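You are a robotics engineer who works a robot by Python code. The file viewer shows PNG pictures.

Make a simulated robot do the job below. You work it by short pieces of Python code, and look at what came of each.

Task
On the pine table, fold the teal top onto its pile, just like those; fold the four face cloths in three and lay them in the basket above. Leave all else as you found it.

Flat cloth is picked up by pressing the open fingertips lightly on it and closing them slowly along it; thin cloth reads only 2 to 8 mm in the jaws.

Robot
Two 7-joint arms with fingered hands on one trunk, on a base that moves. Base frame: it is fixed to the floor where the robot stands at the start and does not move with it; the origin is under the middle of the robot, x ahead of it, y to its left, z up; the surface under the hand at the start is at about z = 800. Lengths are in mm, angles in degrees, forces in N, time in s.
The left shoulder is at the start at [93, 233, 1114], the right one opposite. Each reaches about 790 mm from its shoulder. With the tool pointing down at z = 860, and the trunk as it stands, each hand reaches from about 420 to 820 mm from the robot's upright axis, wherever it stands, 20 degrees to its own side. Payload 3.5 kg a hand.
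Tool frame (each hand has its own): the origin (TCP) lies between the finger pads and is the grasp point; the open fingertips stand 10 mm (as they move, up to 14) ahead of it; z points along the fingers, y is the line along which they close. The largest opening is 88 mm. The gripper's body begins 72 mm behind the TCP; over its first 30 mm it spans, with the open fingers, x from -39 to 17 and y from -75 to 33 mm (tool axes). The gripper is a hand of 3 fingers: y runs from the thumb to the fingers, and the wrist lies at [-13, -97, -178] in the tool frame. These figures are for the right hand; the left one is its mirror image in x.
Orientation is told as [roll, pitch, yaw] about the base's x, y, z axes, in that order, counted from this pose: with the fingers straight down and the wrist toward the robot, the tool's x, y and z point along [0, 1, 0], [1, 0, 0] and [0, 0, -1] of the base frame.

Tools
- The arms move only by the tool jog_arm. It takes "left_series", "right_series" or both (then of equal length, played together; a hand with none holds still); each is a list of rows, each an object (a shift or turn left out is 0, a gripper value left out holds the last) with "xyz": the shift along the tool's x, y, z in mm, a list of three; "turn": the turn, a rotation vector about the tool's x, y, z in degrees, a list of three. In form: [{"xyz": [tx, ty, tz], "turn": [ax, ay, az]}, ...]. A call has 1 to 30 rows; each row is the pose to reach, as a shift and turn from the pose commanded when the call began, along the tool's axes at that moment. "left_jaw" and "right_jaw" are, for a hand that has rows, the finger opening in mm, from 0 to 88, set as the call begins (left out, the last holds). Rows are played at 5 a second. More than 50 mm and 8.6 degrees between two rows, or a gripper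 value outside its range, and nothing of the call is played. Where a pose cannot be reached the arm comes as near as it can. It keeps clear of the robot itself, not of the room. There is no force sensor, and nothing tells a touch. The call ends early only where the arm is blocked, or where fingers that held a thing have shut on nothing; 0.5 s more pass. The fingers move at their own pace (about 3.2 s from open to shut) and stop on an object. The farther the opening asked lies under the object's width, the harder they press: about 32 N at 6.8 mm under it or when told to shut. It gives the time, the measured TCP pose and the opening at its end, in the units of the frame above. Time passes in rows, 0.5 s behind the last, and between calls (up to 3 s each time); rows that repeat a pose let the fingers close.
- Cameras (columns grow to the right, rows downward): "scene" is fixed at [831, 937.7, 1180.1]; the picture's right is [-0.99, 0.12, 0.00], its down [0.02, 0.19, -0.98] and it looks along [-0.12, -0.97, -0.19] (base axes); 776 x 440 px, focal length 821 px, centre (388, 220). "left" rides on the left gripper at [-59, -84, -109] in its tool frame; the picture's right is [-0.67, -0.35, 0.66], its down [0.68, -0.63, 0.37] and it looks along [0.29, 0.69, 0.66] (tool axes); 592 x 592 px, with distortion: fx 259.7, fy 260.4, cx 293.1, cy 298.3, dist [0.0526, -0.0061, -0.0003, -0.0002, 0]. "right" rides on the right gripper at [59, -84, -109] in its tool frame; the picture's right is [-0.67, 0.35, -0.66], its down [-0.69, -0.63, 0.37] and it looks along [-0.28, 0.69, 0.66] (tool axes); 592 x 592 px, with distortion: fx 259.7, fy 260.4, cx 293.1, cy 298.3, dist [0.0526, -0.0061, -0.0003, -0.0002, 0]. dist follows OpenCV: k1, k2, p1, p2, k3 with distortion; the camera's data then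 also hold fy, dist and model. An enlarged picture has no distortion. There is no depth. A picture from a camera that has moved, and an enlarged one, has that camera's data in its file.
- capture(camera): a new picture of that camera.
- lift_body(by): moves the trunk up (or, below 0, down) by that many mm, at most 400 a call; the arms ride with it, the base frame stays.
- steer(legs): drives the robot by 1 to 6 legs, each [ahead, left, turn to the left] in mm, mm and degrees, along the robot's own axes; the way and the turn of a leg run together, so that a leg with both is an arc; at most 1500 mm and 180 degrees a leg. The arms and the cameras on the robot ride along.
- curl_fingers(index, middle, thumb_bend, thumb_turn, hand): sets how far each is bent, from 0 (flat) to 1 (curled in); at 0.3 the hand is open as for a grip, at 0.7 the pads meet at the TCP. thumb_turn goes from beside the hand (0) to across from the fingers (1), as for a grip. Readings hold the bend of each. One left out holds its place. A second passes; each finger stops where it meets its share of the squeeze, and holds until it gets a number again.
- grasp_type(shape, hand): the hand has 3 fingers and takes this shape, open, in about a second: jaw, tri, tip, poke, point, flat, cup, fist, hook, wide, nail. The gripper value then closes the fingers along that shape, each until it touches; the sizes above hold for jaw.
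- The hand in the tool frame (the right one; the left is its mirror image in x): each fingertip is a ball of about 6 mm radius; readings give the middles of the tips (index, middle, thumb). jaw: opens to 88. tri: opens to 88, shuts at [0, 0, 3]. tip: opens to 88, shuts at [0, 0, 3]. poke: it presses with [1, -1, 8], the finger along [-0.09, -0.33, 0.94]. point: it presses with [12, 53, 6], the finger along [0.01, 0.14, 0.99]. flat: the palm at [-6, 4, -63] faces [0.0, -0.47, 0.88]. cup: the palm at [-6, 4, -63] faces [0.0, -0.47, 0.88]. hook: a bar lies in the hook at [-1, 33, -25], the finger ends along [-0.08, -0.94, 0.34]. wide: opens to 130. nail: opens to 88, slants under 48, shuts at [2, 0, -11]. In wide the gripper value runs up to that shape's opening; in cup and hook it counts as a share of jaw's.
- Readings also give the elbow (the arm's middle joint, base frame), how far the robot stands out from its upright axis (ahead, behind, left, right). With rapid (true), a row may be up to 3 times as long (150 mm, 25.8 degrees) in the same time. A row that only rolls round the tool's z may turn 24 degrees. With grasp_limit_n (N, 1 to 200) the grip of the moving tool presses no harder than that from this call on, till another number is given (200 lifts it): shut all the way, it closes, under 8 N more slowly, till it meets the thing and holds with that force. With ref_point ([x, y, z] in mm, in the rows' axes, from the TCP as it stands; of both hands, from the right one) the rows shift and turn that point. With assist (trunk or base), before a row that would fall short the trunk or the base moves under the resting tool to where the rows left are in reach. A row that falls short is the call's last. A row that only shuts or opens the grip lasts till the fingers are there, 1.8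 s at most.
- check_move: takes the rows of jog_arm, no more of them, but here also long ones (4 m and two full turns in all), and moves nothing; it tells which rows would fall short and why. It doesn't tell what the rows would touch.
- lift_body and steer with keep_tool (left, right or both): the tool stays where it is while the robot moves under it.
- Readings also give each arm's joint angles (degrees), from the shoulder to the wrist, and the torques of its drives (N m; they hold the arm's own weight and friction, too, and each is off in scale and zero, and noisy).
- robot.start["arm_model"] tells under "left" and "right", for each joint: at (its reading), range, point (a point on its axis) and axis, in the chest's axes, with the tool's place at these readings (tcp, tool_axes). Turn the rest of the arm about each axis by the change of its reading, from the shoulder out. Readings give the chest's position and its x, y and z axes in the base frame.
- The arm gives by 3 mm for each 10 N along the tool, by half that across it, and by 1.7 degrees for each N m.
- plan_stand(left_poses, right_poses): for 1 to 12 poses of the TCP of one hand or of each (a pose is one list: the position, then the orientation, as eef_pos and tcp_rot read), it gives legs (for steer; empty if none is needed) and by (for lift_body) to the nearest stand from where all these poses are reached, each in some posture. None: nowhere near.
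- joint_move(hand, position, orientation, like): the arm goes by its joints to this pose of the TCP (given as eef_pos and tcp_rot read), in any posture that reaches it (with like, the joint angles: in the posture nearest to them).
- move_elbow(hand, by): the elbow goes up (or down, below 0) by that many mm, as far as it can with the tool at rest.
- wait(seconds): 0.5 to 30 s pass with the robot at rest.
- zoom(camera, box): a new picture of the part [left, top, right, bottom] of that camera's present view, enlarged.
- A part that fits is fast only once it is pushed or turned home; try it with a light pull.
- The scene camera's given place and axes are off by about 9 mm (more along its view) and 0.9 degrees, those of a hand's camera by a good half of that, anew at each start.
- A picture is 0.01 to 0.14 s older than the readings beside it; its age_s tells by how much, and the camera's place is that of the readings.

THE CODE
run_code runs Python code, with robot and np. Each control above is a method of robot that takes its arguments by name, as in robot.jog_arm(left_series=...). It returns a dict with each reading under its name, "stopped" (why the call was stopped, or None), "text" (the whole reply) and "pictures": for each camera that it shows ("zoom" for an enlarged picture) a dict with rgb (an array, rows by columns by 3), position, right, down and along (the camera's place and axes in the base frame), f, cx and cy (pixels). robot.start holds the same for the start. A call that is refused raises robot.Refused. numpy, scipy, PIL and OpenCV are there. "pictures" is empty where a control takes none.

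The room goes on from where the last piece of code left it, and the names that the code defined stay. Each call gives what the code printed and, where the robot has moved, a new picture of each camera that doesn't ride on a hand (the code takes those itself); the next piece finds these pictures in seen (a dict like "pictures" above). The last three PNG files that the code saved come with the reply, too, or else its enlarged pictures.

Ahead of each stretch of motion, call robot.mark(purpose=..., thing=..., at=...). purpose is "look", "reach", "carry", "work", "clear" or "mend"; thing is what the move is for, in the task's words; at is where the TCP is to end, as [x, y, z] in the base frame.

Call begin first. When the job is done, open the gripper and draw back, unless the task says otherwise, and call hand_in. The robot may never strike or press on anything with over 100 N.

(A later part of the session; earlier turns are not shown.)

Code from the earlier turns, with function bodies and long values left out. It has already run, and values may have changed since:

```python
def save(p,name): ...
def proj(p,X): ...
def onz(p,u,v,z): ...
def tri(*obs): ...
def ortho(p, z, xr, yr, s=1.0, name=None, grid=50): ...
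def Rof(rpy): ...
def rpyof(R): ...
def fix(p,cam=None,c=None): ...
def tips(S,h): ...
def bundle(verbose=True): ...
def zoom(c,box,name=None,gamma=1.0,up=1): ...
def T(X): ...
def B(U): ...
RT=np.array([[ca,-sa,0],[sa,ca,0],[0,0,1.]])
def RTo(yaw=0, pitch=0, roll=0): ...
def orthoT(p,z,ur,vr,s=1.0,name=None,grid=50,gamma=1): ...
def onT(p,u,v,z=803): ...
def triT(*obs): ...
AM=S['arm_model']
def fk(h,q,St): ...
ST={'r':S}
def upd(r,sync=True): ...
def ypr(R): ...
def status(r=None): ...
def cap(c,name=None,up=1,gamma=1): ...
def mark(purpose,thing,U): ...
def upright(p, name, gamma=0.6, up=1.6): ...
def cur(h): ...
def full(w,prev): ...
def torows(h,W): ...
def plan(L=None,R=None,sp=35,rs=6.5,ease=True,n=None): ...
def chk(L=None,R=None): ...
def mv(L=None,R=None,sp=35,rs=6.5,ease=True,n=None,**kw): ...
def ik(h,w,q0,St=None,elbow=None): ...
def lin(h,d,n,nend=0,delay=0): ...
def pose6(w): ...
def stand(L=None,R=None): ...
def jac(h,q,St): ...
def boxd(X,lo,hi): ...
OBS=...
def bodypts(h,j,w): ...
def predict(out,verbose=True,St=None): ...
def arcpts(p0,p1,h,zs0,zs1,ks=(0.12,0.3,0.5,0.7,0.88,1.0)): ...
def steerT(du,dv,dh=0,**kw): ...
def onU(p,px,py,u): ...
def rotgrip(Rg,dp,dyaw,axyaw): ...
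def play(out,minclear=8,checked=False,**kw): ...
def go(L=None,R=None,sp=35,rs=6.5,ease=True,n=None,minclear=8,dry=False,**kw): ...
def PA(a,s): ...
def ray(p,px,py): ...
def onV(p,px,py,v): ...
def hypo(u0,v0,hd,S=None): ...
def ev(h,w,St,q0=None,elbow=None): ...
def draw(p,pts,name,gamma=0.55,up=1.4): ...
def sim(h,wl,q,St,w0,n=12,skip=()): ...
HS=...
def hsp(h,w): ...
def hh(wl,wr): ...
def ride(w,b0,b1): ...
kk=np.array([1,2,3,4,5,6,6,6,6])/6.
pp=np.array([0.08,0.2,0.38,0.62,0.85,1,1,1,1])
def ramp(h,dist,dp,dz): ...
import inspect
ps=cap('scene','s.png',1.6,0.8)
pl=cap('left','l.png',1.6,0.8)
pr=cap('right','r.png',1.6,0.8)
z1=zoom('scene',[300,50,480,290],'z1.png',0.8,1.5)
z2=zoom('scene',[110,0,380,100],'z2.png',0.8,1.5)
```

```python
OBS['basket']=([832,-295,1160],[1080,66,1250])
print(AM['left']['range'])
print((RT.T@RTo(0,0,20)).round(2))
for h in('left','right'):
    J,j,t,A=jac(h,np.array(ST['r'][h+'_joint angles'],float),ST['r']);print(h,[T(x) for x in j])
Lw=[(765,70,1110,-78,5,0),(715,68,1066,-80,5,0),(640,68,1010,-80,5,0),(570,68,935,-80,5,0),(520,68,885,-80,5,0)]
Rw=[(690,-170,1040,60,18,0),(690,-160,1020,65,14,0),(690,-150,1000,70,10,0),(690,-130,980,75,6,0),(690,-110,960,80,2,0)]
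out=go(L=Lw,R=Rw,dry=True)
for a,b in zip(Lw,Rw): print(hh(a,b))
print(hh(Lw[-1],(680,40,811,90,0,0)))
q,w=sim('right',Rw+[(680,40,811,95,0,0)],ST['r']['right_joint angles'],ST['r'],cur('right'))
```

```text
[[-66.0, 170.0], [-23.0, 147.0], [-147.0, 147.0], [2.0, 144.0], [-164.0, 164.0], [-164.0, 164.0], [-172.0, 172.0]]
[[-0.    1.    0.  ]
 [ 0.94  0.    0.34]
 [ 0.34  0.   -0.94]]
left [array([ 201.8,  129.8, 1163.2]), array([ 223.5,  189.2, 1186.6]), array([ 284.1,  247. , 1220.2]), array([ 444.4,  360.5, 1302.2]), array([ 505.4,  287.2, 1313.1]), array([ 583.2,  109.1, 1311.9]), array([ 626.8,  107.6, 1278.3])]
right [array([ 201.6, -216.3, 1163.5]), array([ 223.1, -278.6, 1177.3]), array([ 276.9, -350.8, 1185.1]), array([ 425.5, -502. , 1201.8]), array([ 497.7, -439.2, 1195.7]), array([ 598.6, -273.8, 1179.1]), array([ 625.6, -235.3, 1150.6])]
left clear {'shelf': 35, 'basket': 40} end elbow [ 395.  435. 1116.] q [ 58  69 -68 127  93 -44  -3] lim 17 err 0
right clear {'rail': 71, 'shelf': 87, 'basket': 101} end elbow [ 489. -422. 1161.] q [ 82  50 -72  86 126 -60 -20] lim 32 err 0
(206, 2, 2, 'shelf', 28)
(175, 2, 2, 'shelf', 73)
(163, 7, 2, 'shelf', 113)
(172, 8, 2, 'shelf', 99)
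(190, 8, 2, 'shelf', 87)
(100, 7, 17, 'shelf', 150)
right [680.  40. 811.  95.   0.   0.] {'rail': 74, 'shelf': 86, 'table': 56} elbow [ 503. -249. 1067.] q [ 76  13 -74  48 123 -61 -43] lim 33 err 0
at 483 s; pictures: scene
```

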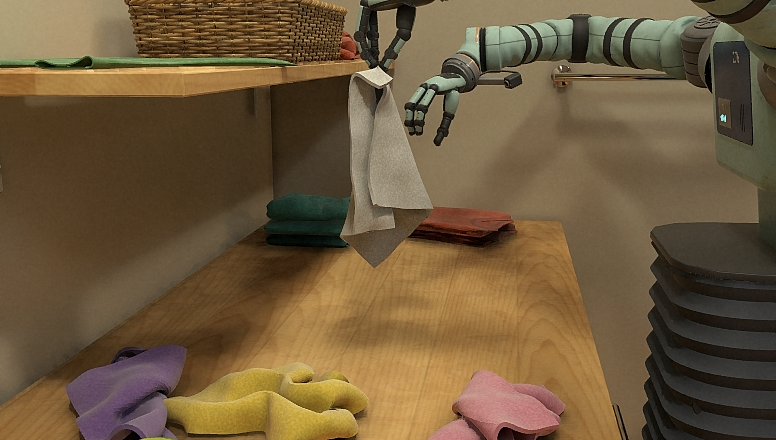

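```python
mark('work','grey face cloth',(520,68,885))
Rw=[(690,-170,1040,58,20,0),(690,-165,1020,62,18,0),(690,-155,1000,66,16,0),(690,-135,975,70,14,0),(690,-110,945,75,12,0)]
go(L=Lw,R=Rw,sp=[30,22,22,22,22],rj=50)
ps=zoom('scene',[250,170,600,400],'s.png',0.8,1.5)
pl=cap('left','l.png',1.6,0.8)
pr=cap('right','r.png',1.6,0.8)
```

```text
left clear {'shelf': 36, 'basket': 41} end elbow [ 395.  435. 1116.] q [ 57  69 -68 127  93 -44  -3] lim 17 err 0
right clear {'rail': 70, 'shelf': 109} end elbow [ 471. -447. 1133.] q [ 74  53 -69  91 122 -47 -24] lim 32 err 0
t 489.2 stopped None base [153.3 -43.1] 0.0 chest [ 164.9  -43.7 1166.2] bow 7.1 travel [-243.0, 211.0] out [570.0, 250.0, 540.0, 470.0]
  left [517.7  68.7 887.3] [-80.2   4.8  -0.1] w 0.0 elbow [ 390.2  436.6 1113. ] q [ 56  69 -66 128  93 -46  -2]
  right [ 689.  -108.8  946.8] [74.8 12.2  0.1] w 48.7 elbow [ 468.4 -449.9 1132. ] q [ 74  54 -68  92 120 -48 -22]
at 489 s; pictures: scene, s.png, l.png, r.png
```

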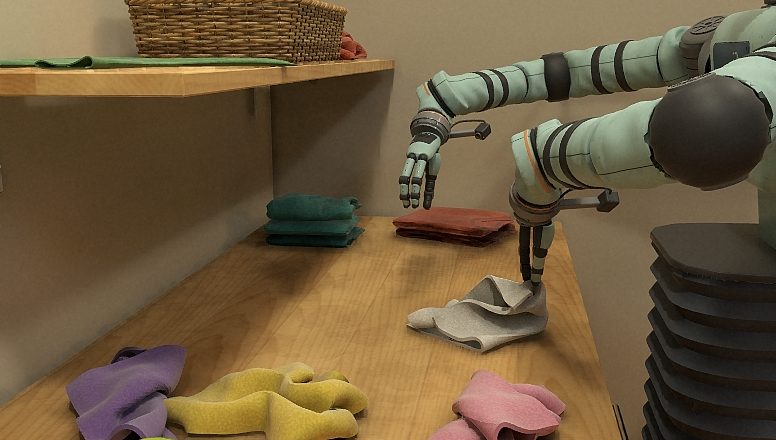

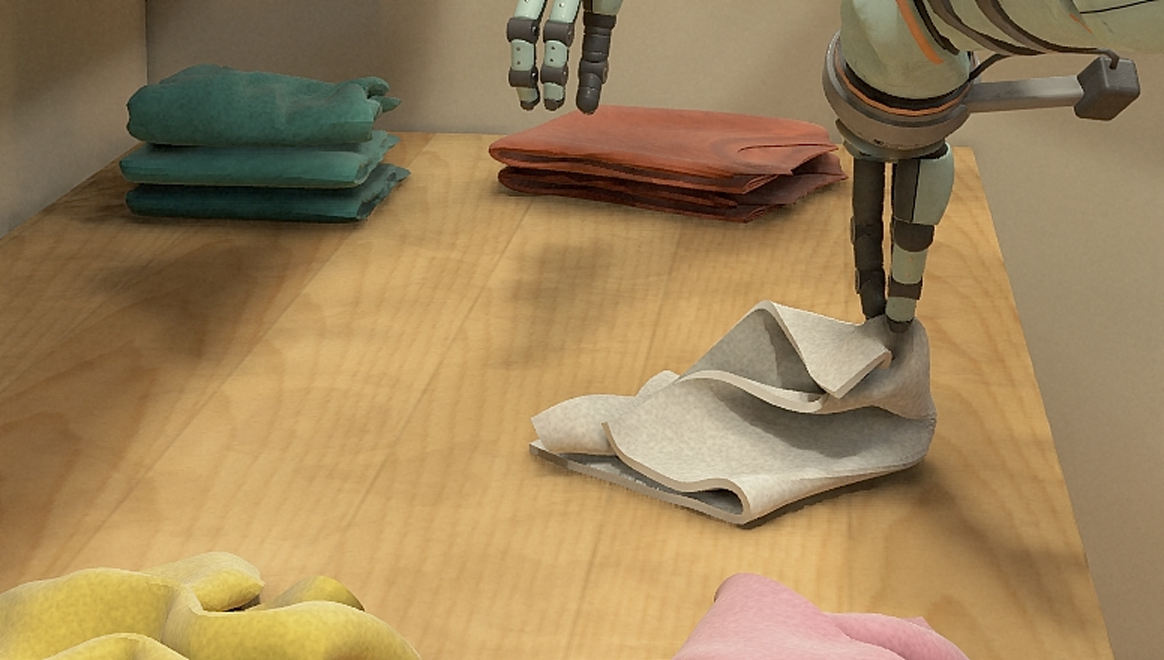

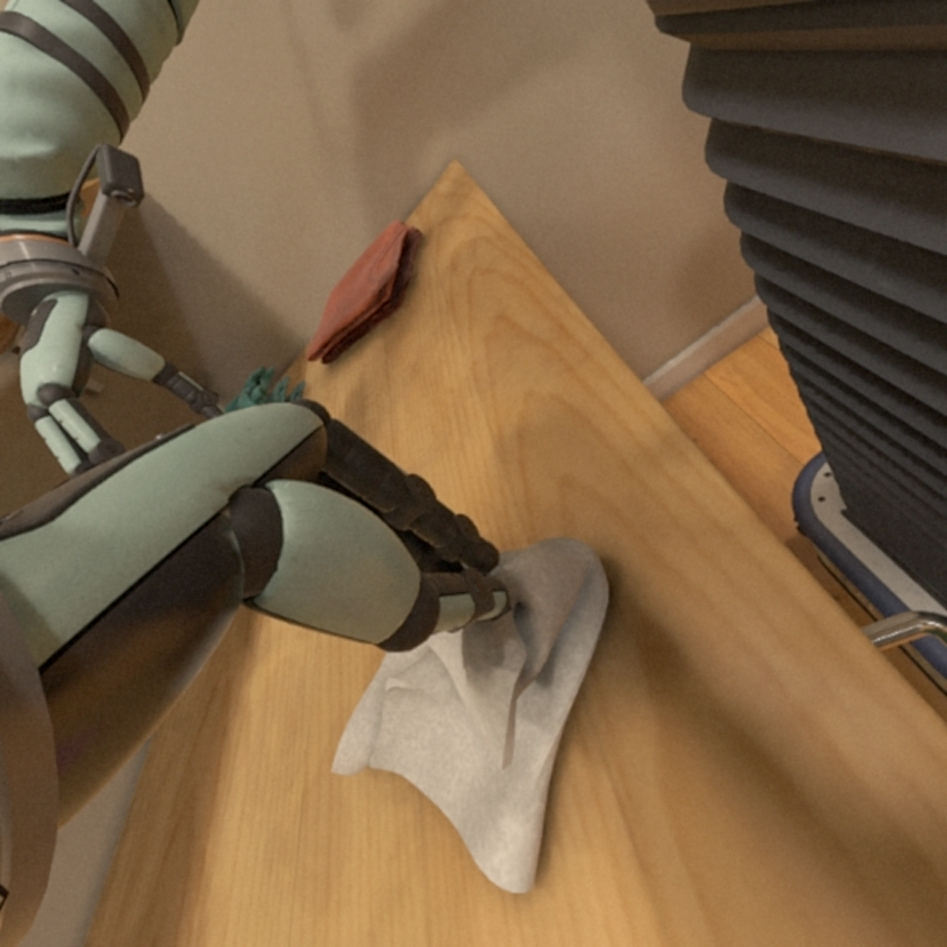

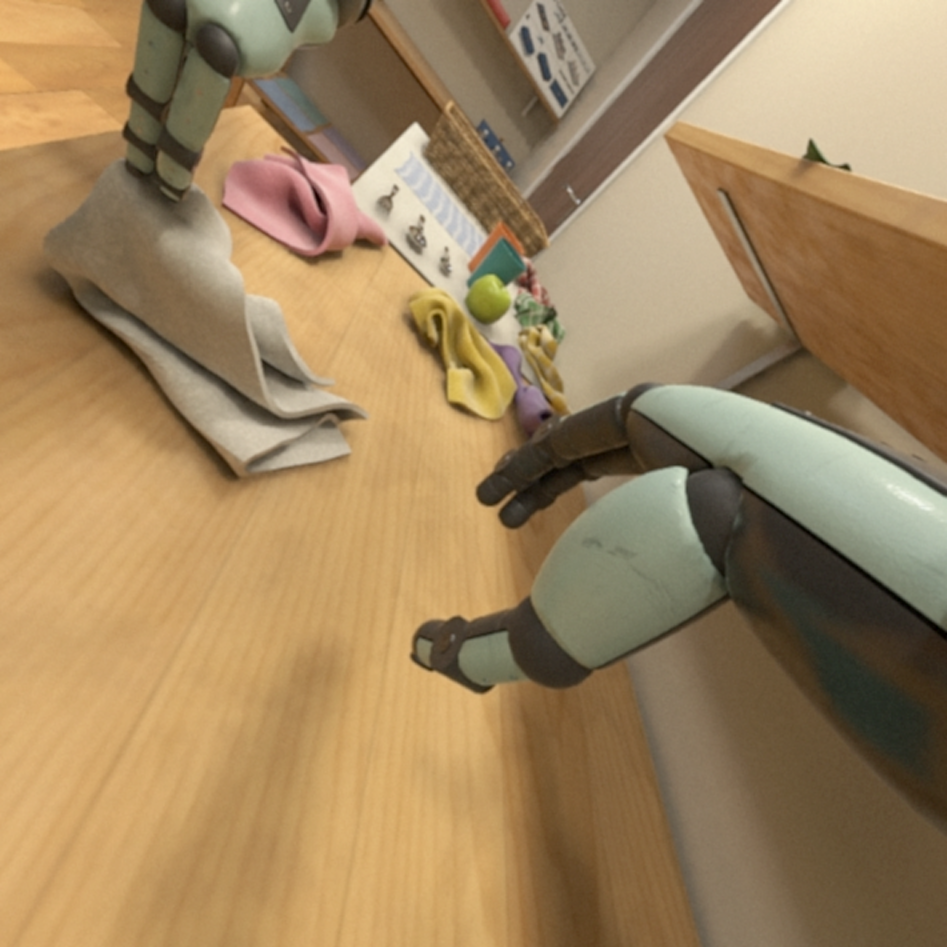

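```python
zr=zoom('right',[20,90,250,320],'zr.png',0.9,1.8)
zs=zoom('scene',[395,260,560,365],'zs.png',0.9,1.6)
zl=zoom('left',[190,320,400,570],'zl.png',1.2,1.6)
print(zr['rgb'].shape,zs['rgb'].shape,zl['rgb'].shape)
```

```text
(592, 592, 3) (440, 776, 3) (592, 592, 3)
at 489 s; pictures: zr.png, zs.png, zl.png
```

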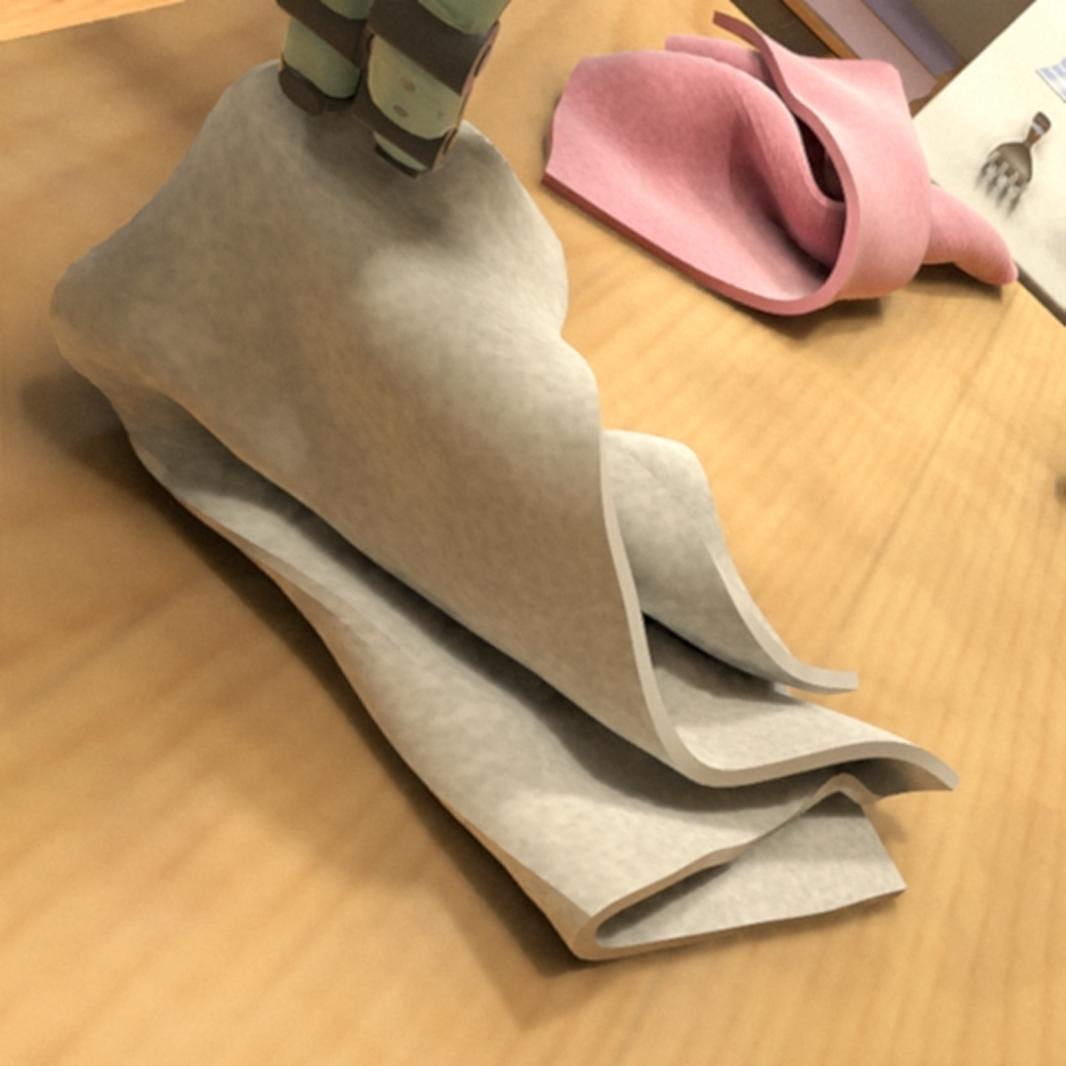

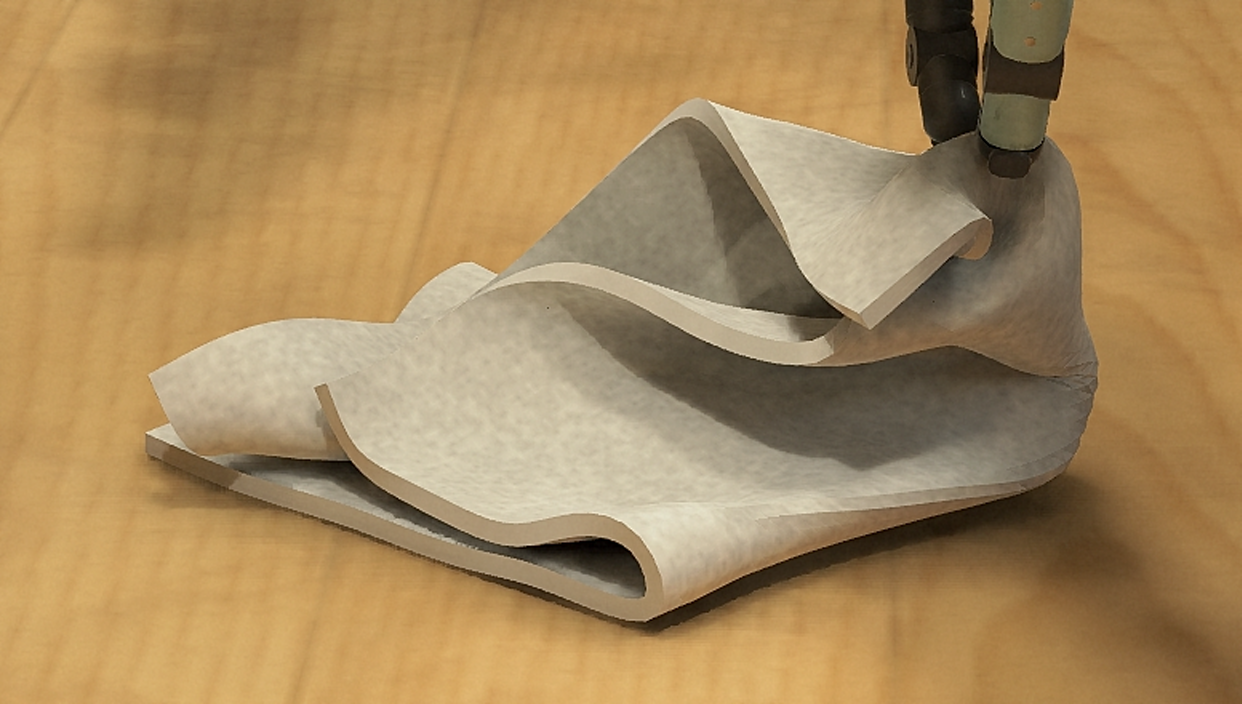

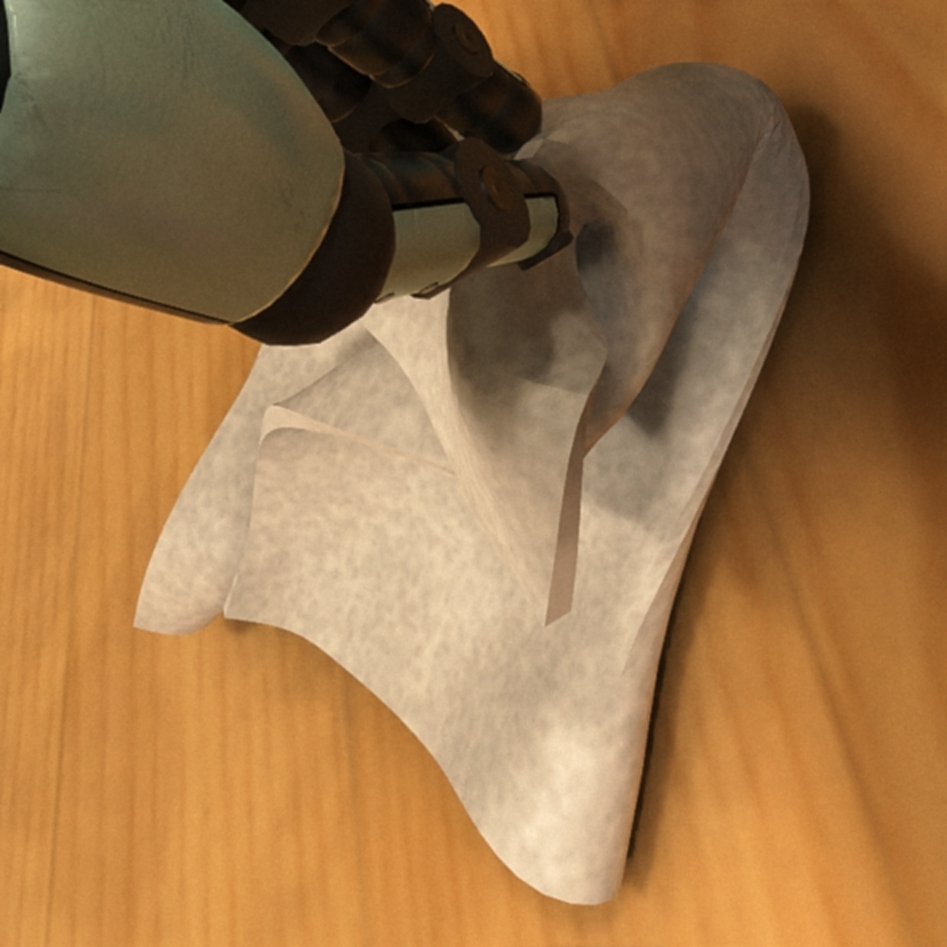

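```python
def R_(x,y): return (zr,x/1.8,y/1.8)
def S_(x,y): return (zs,x/1.6,y/1.6)
def L_(x,y): return (zl,x/1.6,y/1.6)
print('C',triT(R_(903,888),S_(146,434)))
print('D',triT(R_(957,782),S_(150,377)),triT(R_(957,782),L_(135,627)))
print('B',triT(R_(857,676),S_(322,386)),triT(R_(857,676),L_(226,617)))
print('arch AD',triT(R_(885,745),S_(270,323)))
print('AD low',[onT(zr,720/1.8,772/1.8,z) for z in (815,820,825,830)])
print('ridge',triT(R_(845,776),S_(470,263)),[onT(zr,845/1.8,776/1.8,z) for z in (815,820,825,830)])
print('right fold',onT(zr,590/1.8,955/1.8,801))
print('DC low',triT(S_(195,452),L_(185,632)))
print('left fold',onT(zs,650/1.6,620/1.6,801))
print('A',triT(S_(868,325),L_(550,622)))
print('AB ridge',triT(S_(550,265),L_(275,407)))
orthoT(pl,820,(480,760),(-60,220),3,'o1.png',gamma=1.1)
orthoT(pr,820,(480,760),(-60,220),3,'o2.png',gamma=1.0)
```

```text
C (array([686.6,  57.8, 804.9]), [0.6, 0.6])
D (array([683.1,  82.7, 825.8]), [0.9, 0.9]) (array([685.8,  86.4, 825. ]), [1.7, 1.7])
B (array([647.2,  91.6, 828.5]), [0.7, 0.7]) (array([649. ,  94.4, 827.8]), [1.2, 1.2])
arch AD (array([659.8,  68. , 833.3]), [0.3, 0.3])
AD low [array([632.2,  46.2, 815. ]), array([631.5,  40.7, 820. ]), array([630.9,  35.2, 825. ]), array([630.2,  29.7, 830. ])]
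ridge (array([636.2,  34.9, 841.4]), [15.4, 15.4]) [array([658.9,  71.1, 815. ]), array([657.6,  65.1, 820. ]), array([656.3,  59. , 825. ]), array([655.1,  53. , 830. ])]
right fold [629.6  -8.3 801. ]
DC low (array([673.9,  91.7, 816.8]), [4.0, 4.0])
left fold [579.1 139.2 801. ]
A (array([540.8, 124. , 857.4]), [1.1, 1.1])
AB ridge (array([603.5,  71.5, 850.2]), [0.9, 0.9])
at 489 s; pictures: o1.png, o2.png
```

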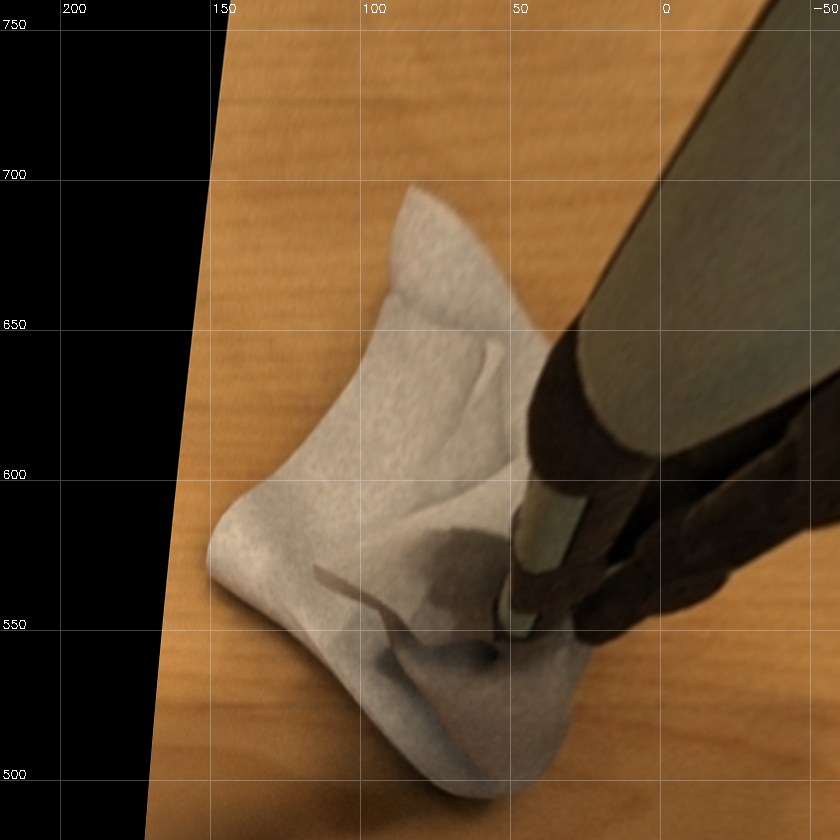

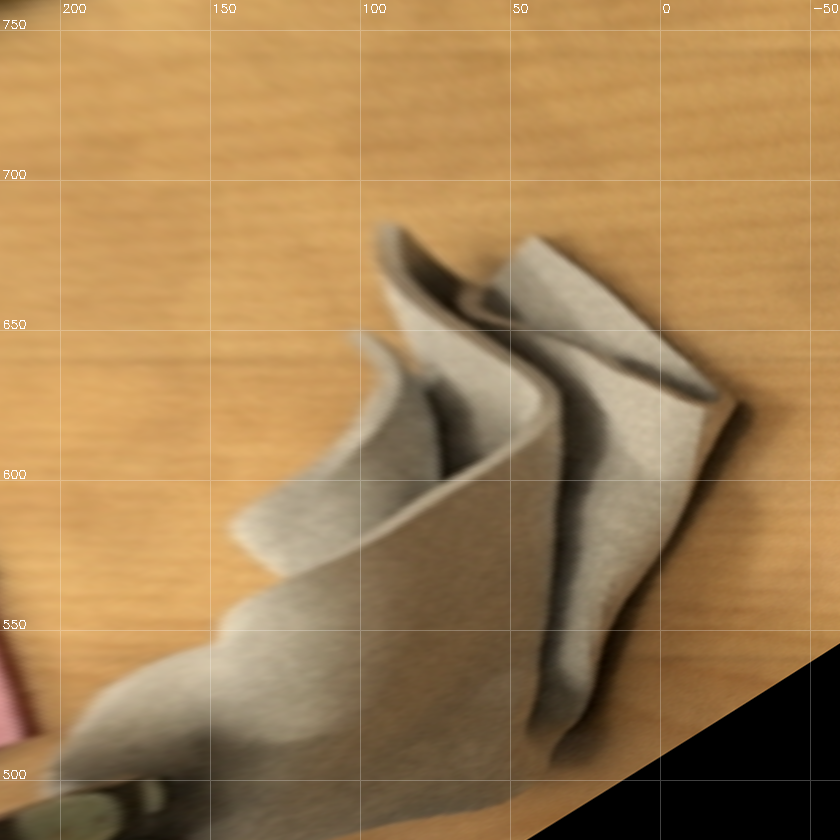

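```python
def alongz(w,d):
    w=np.array(list(w)+[0]*(6-len(w)),float);Rw=RT.T@RTo(*w[3:]);o=w.copy();o[:3]+=Rw[:,2]*d;return o
G=(668,84,823,102,42,0)
mark('reach','grey face cloth',G[:3])
P=alongz(G,-35);print(P)
go(R=[(684,-10,895,92,30,0),P],rj=30)
zr=zoom('right',[150,220,400,470],'zr.png',0.9,1.8)
zs=zoom('scene',[365,250,530,360],'zs.png',0.9,1.6)
zl=zoom('left',[130,320,380,570],'zl.png',1.2,1.6)
print([T(t) for t in tips(ST['r'],'right')])
```

```text
[672.86920265  61.0922026  849.01006889 102.          42.
   0.        ]
right clear {'shelf': 108, 'table': 51} end elbow [ 479. -224. 1024.] q [ 67   4 -45  23 158 -86 -81] lim 6 err 0
t 492.0 stopped None base [153.3 -43.1] 0.0 chest [ 164.7  -42.9 1167.1] bow 7.0 travel [-243.0, 211.0] out [620.0, 250.0, 540.0, 300.0]
  left [517.8  69.7 886.9] [-80.1   4.8  -0.1] w 0.0 elbow [ 389.2  436.3 1113.9] q [ 56  69 -66 128  93 -46  -3]
  right [673.6  62.6 851.5] [101.9  42.1  -0.2] w 30.7 elbow [ 473.7 -233.  1015. ] q [ 64   4 -38  28 148 -85 -78]
[array([664.7,  79.4, 863.2]), array([679.5,  82.9, 862.2]), array([676.8,  47.8, 835.8])]
at 492 s; pictures: scene, zr.png, zs.png, zl.png
```

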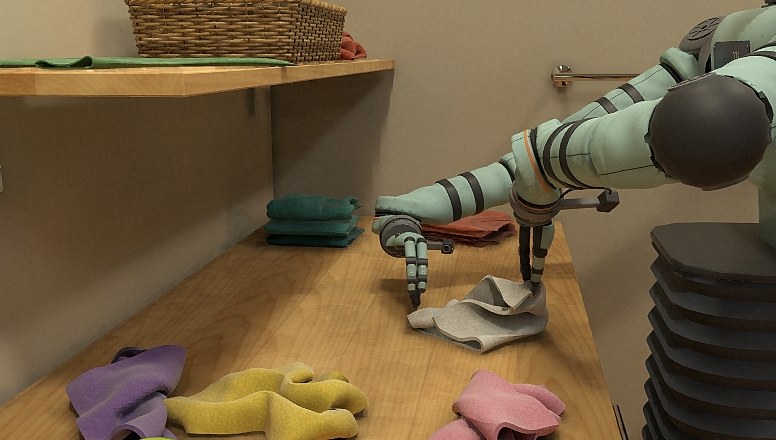

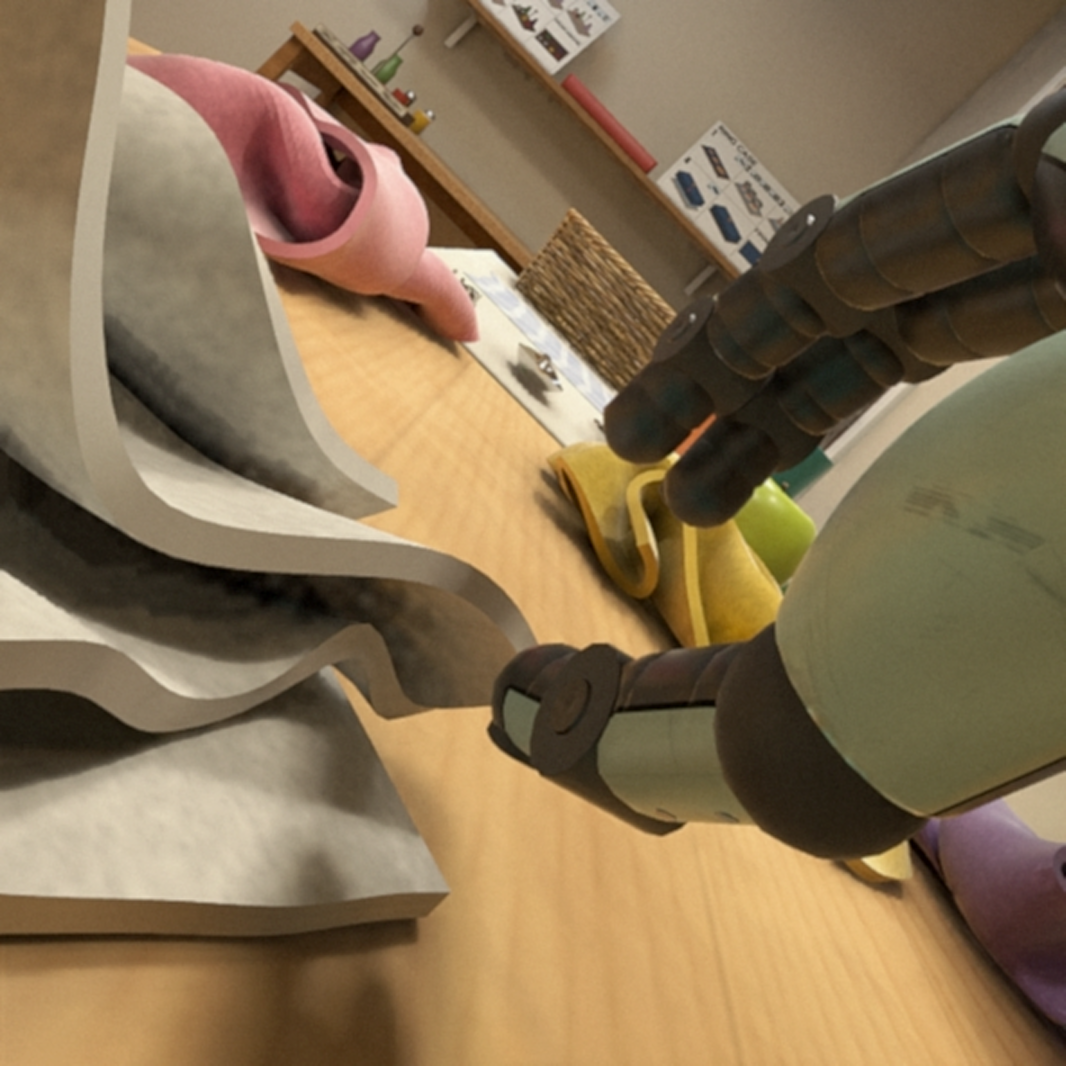

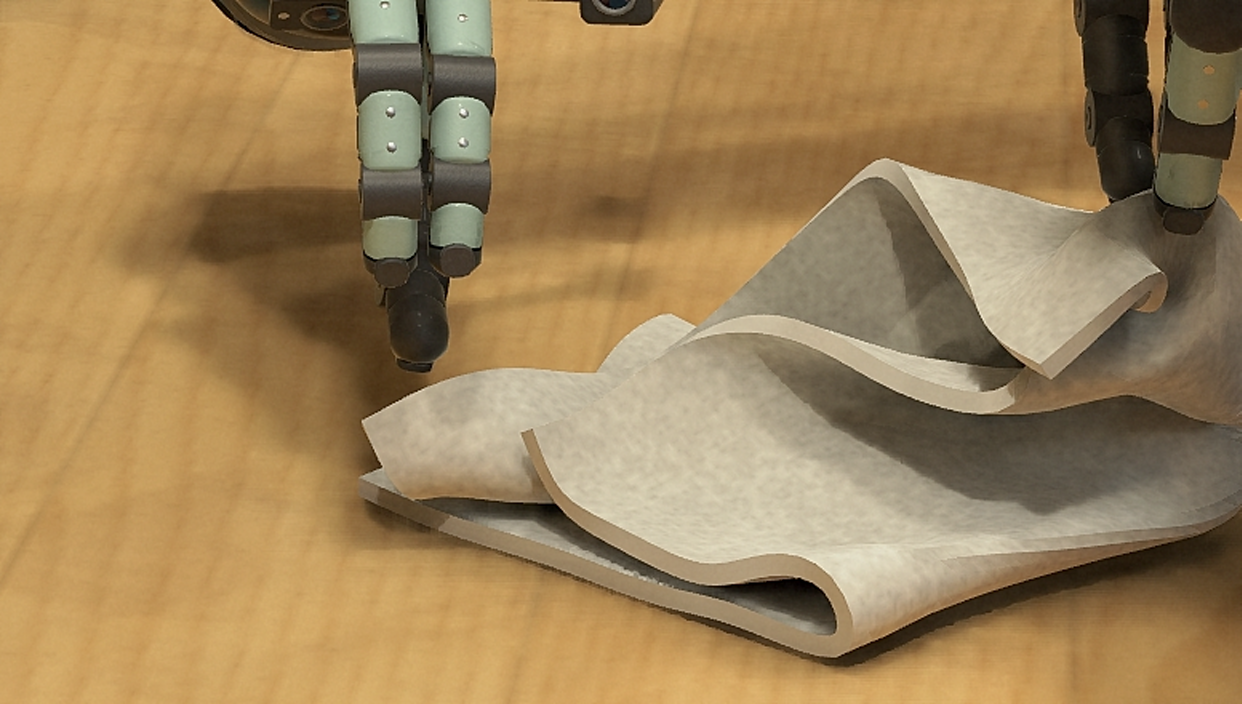

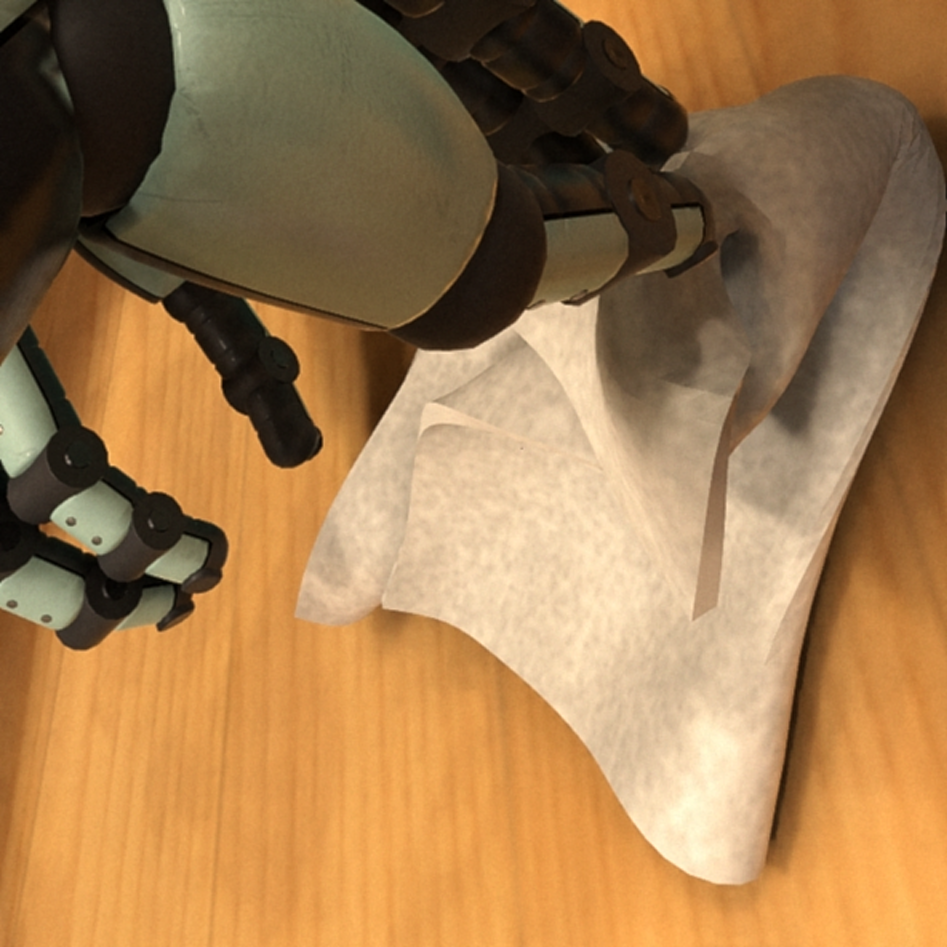

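```python
def tipsat(h,w,op):
    w=np.array(list(w)+[0]*(6-len(w)),float);Rw=RT.T@RTo(*w[3:]);sx=1 if h=='right' else -1
    y=op/2+6
    return [w[:3]+Rw@np.array(t) for t in ([5*sx,y,3],[-9*sx,y,3],[0,-y,2])]
G=(669,84,824,94,42,0)
pts=tipsat('right',G,30)+tipsat('right',G,0);print(np.round(pts))
draw(zr,pts,'d1.png',0.9,1.8);draw(zs,pts,'d2.png',0.9,1.6)
print('ridge',[onT(zr,362/1.8,625/1.8,z) for z in (815,820,825)],'low',triT(R_(390,712),S_(412,497)))
print('C',triT(R_(448,893),S_(360,480)),'B',triT(R_(398,490),S_(530,432)))
go(R=[G],dry=True);None
```

```text
[[663. 101. 836.]
 [677. 102. 836.]
 [670.  70. 808.]
 [664.  90. 826.]
 [678.  91. 826.]
 [669.  81. 818.]]
ridge [array([658.3,  79.1, 815. ]), array([656.8,  65.8, 820. ]), array([655.3,  52.5, 825. ])] low (array([671.2,  80.3, 808.6]), [0.8, 0.8])
C (array([687.1,  58.5, 805.3]), [1.4, 1.4]) B (array([647.3,  91.8, 828.8]), [1.3, 1.3])
right clear {'table': 26} end elbow [ 457. -232.  990.] q [ 59   3 -39  33 143 -71 -82] lim 18 err 0
at 492 s; pictures: scene, d1.png, d2.png
```

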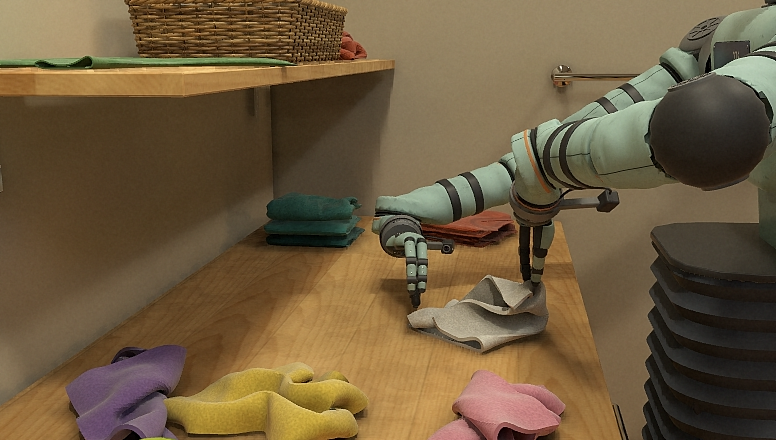

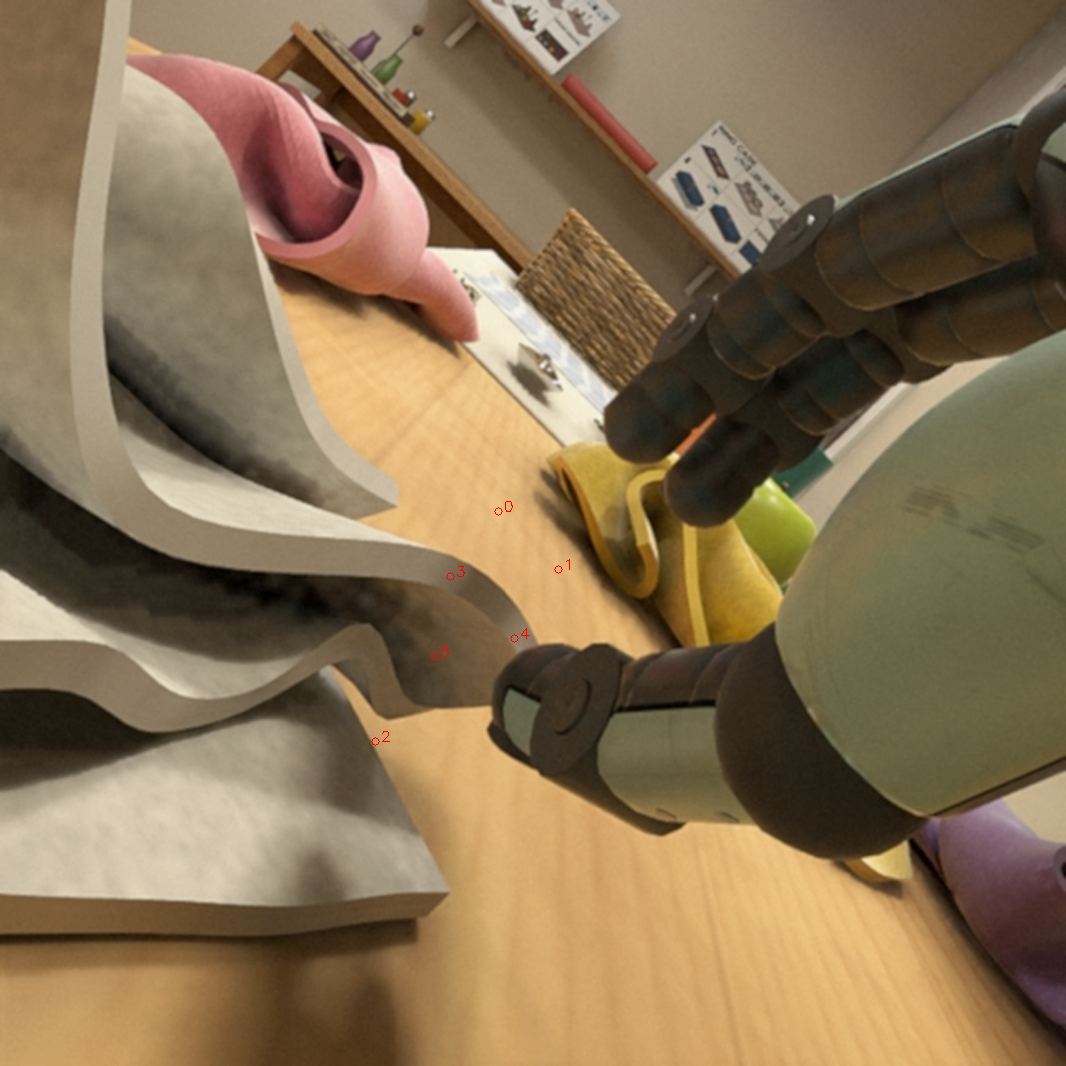

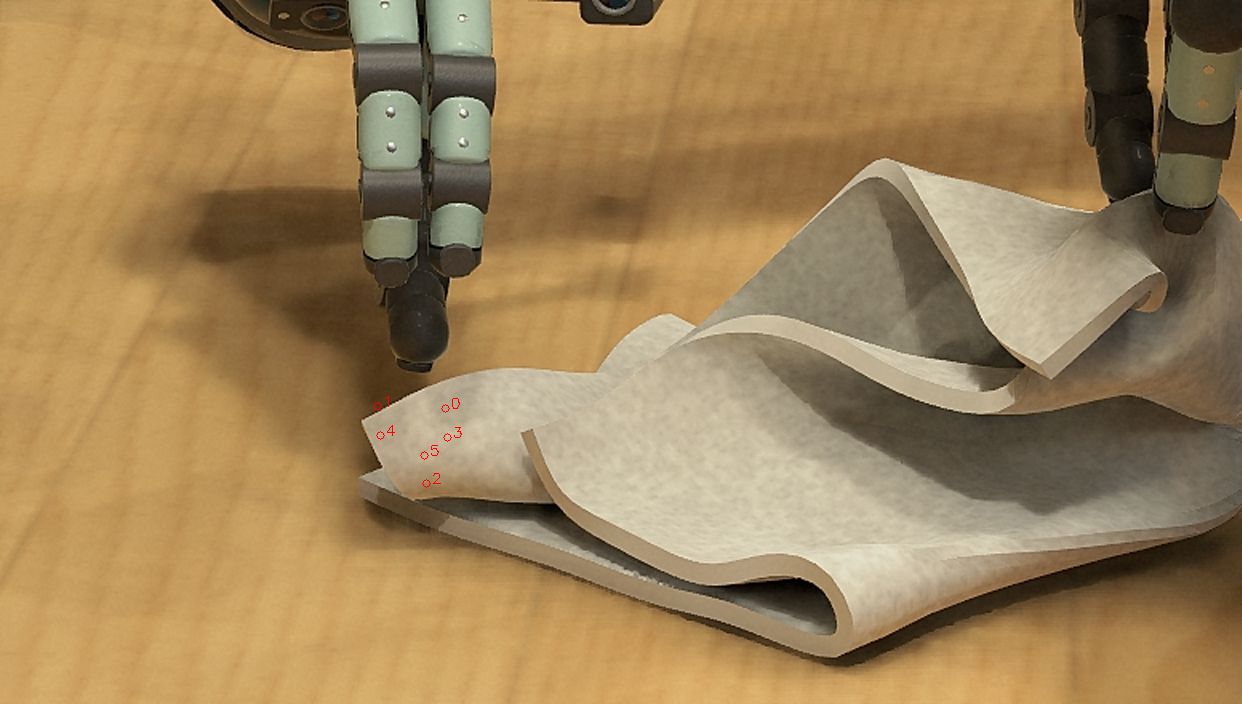

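```python
G=(668.5,82.5,823,94,42,0)
go(R=[(670,72,829,96,42,0),G],sp=12,rj=26,quiet=True)
play({'right':lin('right',[0,0,0],6)},rj=0,lim=18,quiet=True)
mark('work','grey face cloth',(675,55,860))
go(R=[(675,55,860,90,38,0)],sp=18)
zr=zoom('right',[100,200,400,500],'zr.png',0.9,1.6)
zs=zoom('scene',[365,230,560,360],'zs.png',0.9,1.6)
```

```text
right clear {'table': 25} end elbow [ 456. -234.  989.] q [ 58   3 -39  34 143 -71 -82] lim 16 err 0
right clear {'table': 39} end elbow [ 456. -295.  983.] q [ 55  15 -43  57 133 -60 -67] lim 25 err 0
t 497.3 stopped None base [153.3 -43.1] 0.0 chest [ 164.7  -42.9 1167. ] bow 7.0 travel [-243.0, 211.0] out [580.0, 250.0, 540.0, 330.0]
  left [517.9  69.7 886.8] [-80.1   4.8  -0.1] w 0.0 elbow [ 389.2  436.3 1114. ] q [ 56  69 -66 128  93 -46  -3]
  right [674.9  55.8 862.8] [89.8 38.4  0. ] w 0.0 elbow [ 453.4 -299.6  981. ] q [ 54  15 -43  59 132 -59 -66]
at 497 s; pictures: scene, zr.png, zs.png
```

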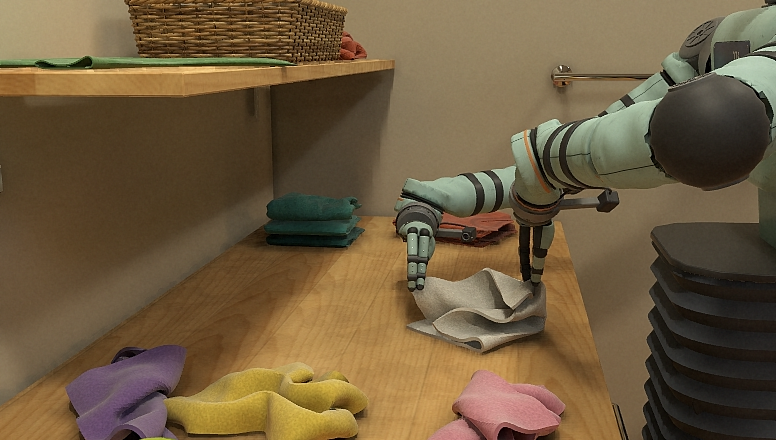

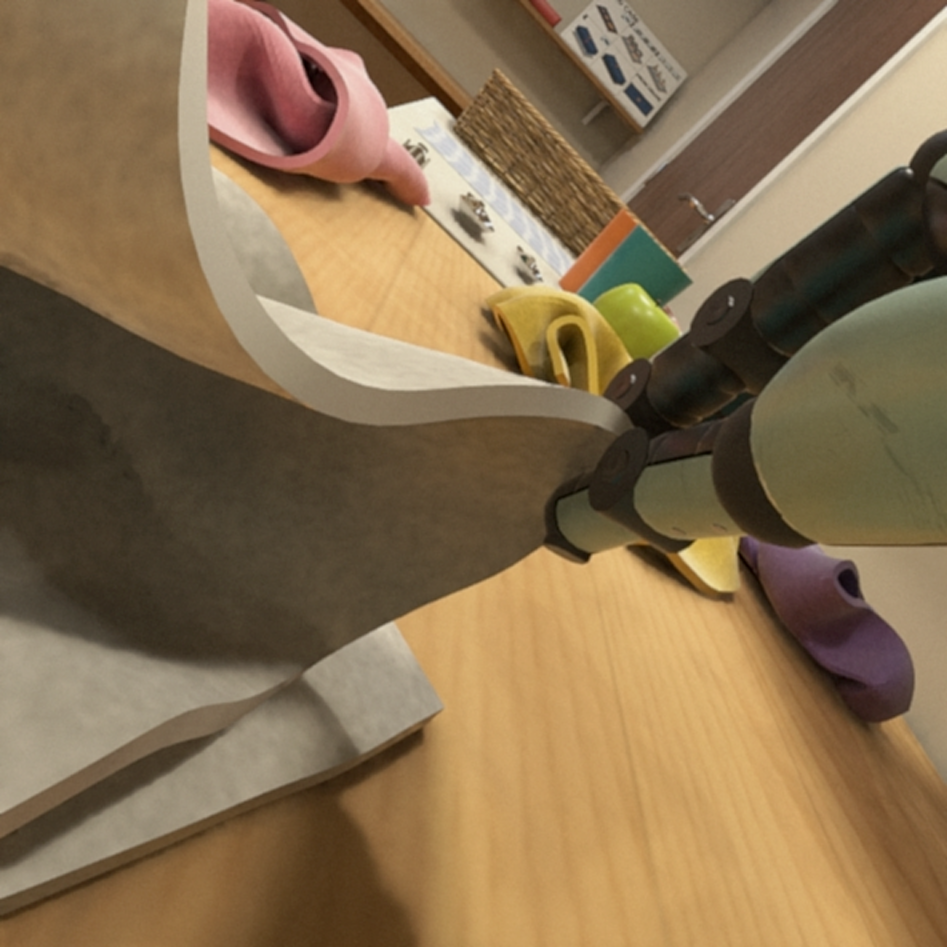

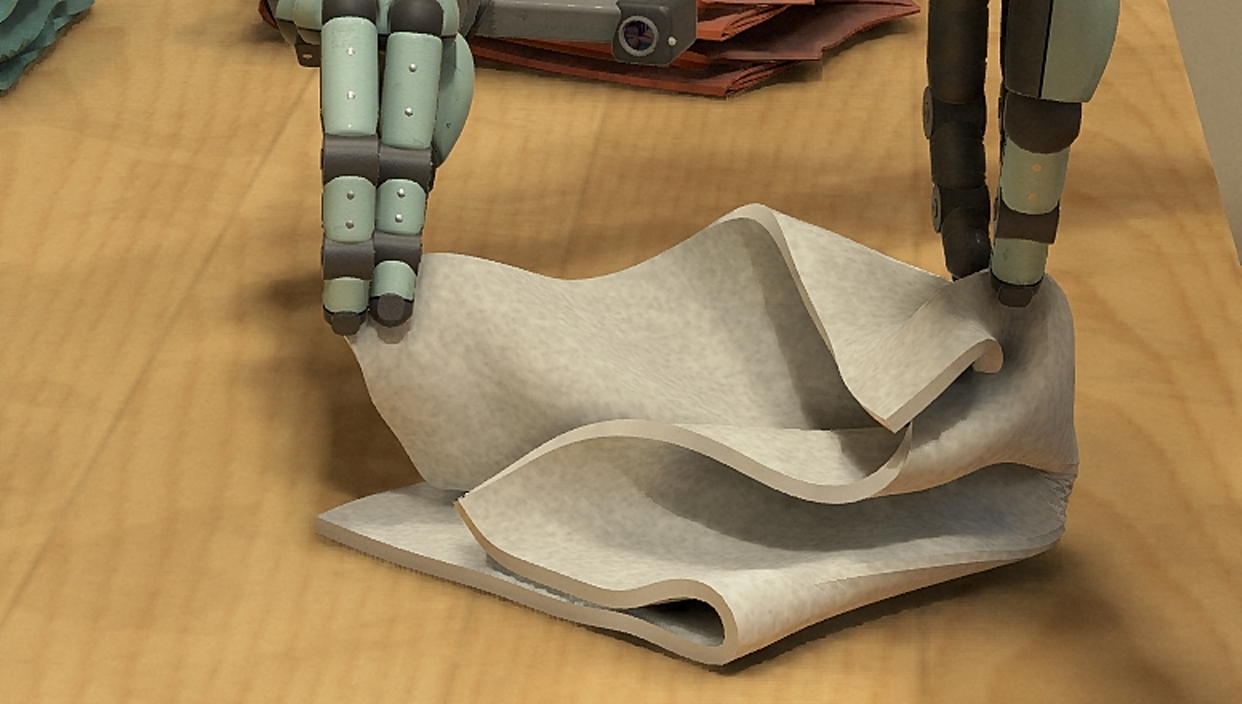

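```python
Lw=[(560,95,930,-72,6,0),(650,80,1000,-55,8,0),(740,50,1045,-38,10,0)]
Rw=[(690,-15,925,70,28,0),(725,-85,1015,42,18,-5),(740,-138,1072,12,10,-10)]
for a,b in zip(Lw,Rw): print(hh(a,b),np.linalg.norm(np.subtract(a[:3],b[:3])).round())
mark('work','grey face cloth',Rw[-1][:3])
go(L=Lw,R=Rw,sp=28,rs=6)
zs=zoom('scene',[270,70,500,320],'zs.png',0.9,1.6)
pl=cap('left','l.png',1.6,0.8)
pr=cap('right','r.png',1.6,0.8)
```

```text
(118, 7, 2, 'shelf', 156) 170.0
(129, 2, 2, 'shelf', 95) 182.0
(112, 17, 17, 'shelf', 57) 190.0
left clear {'shelf': 53, 'basket': 73} end elbow [ 472.  364. 1182.] q [ 83  57 -64  98  88 -59  42] lim 17 err 0
right clear {'shelf': 43, 'table': 87, 'rust': 119, 'basket': 59} end elbow [ 495. -406. 1197.] q [ 89  49 -64 102  78 -96  88] lim 36 err 0
t 501.1 stopped None base [153.3 -43.1] 0.0 chest [ 165.4  -43.9 1166.9] bow 7.0 travel [-243.0, 211.0] out [620.0, 250.0, 480.0, 430.0]
  left [ 738.3   50.1 1046.3] [-38.2   9.7   0. ] w 0.0 elbow [ 469.8  364.9 1185. ] q [ 83  58 -63  99  88 -60  42]
  right [ 739.4 -138.8 1075.1] [11.6 10.3 -9.9] w 0.0 elbow [ 495.4 -408.4 1196. ] q [ 89  49 -63 103  78 -98  89]
at 502 s; pictures: scene, zs.png, l.png, r.png
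```

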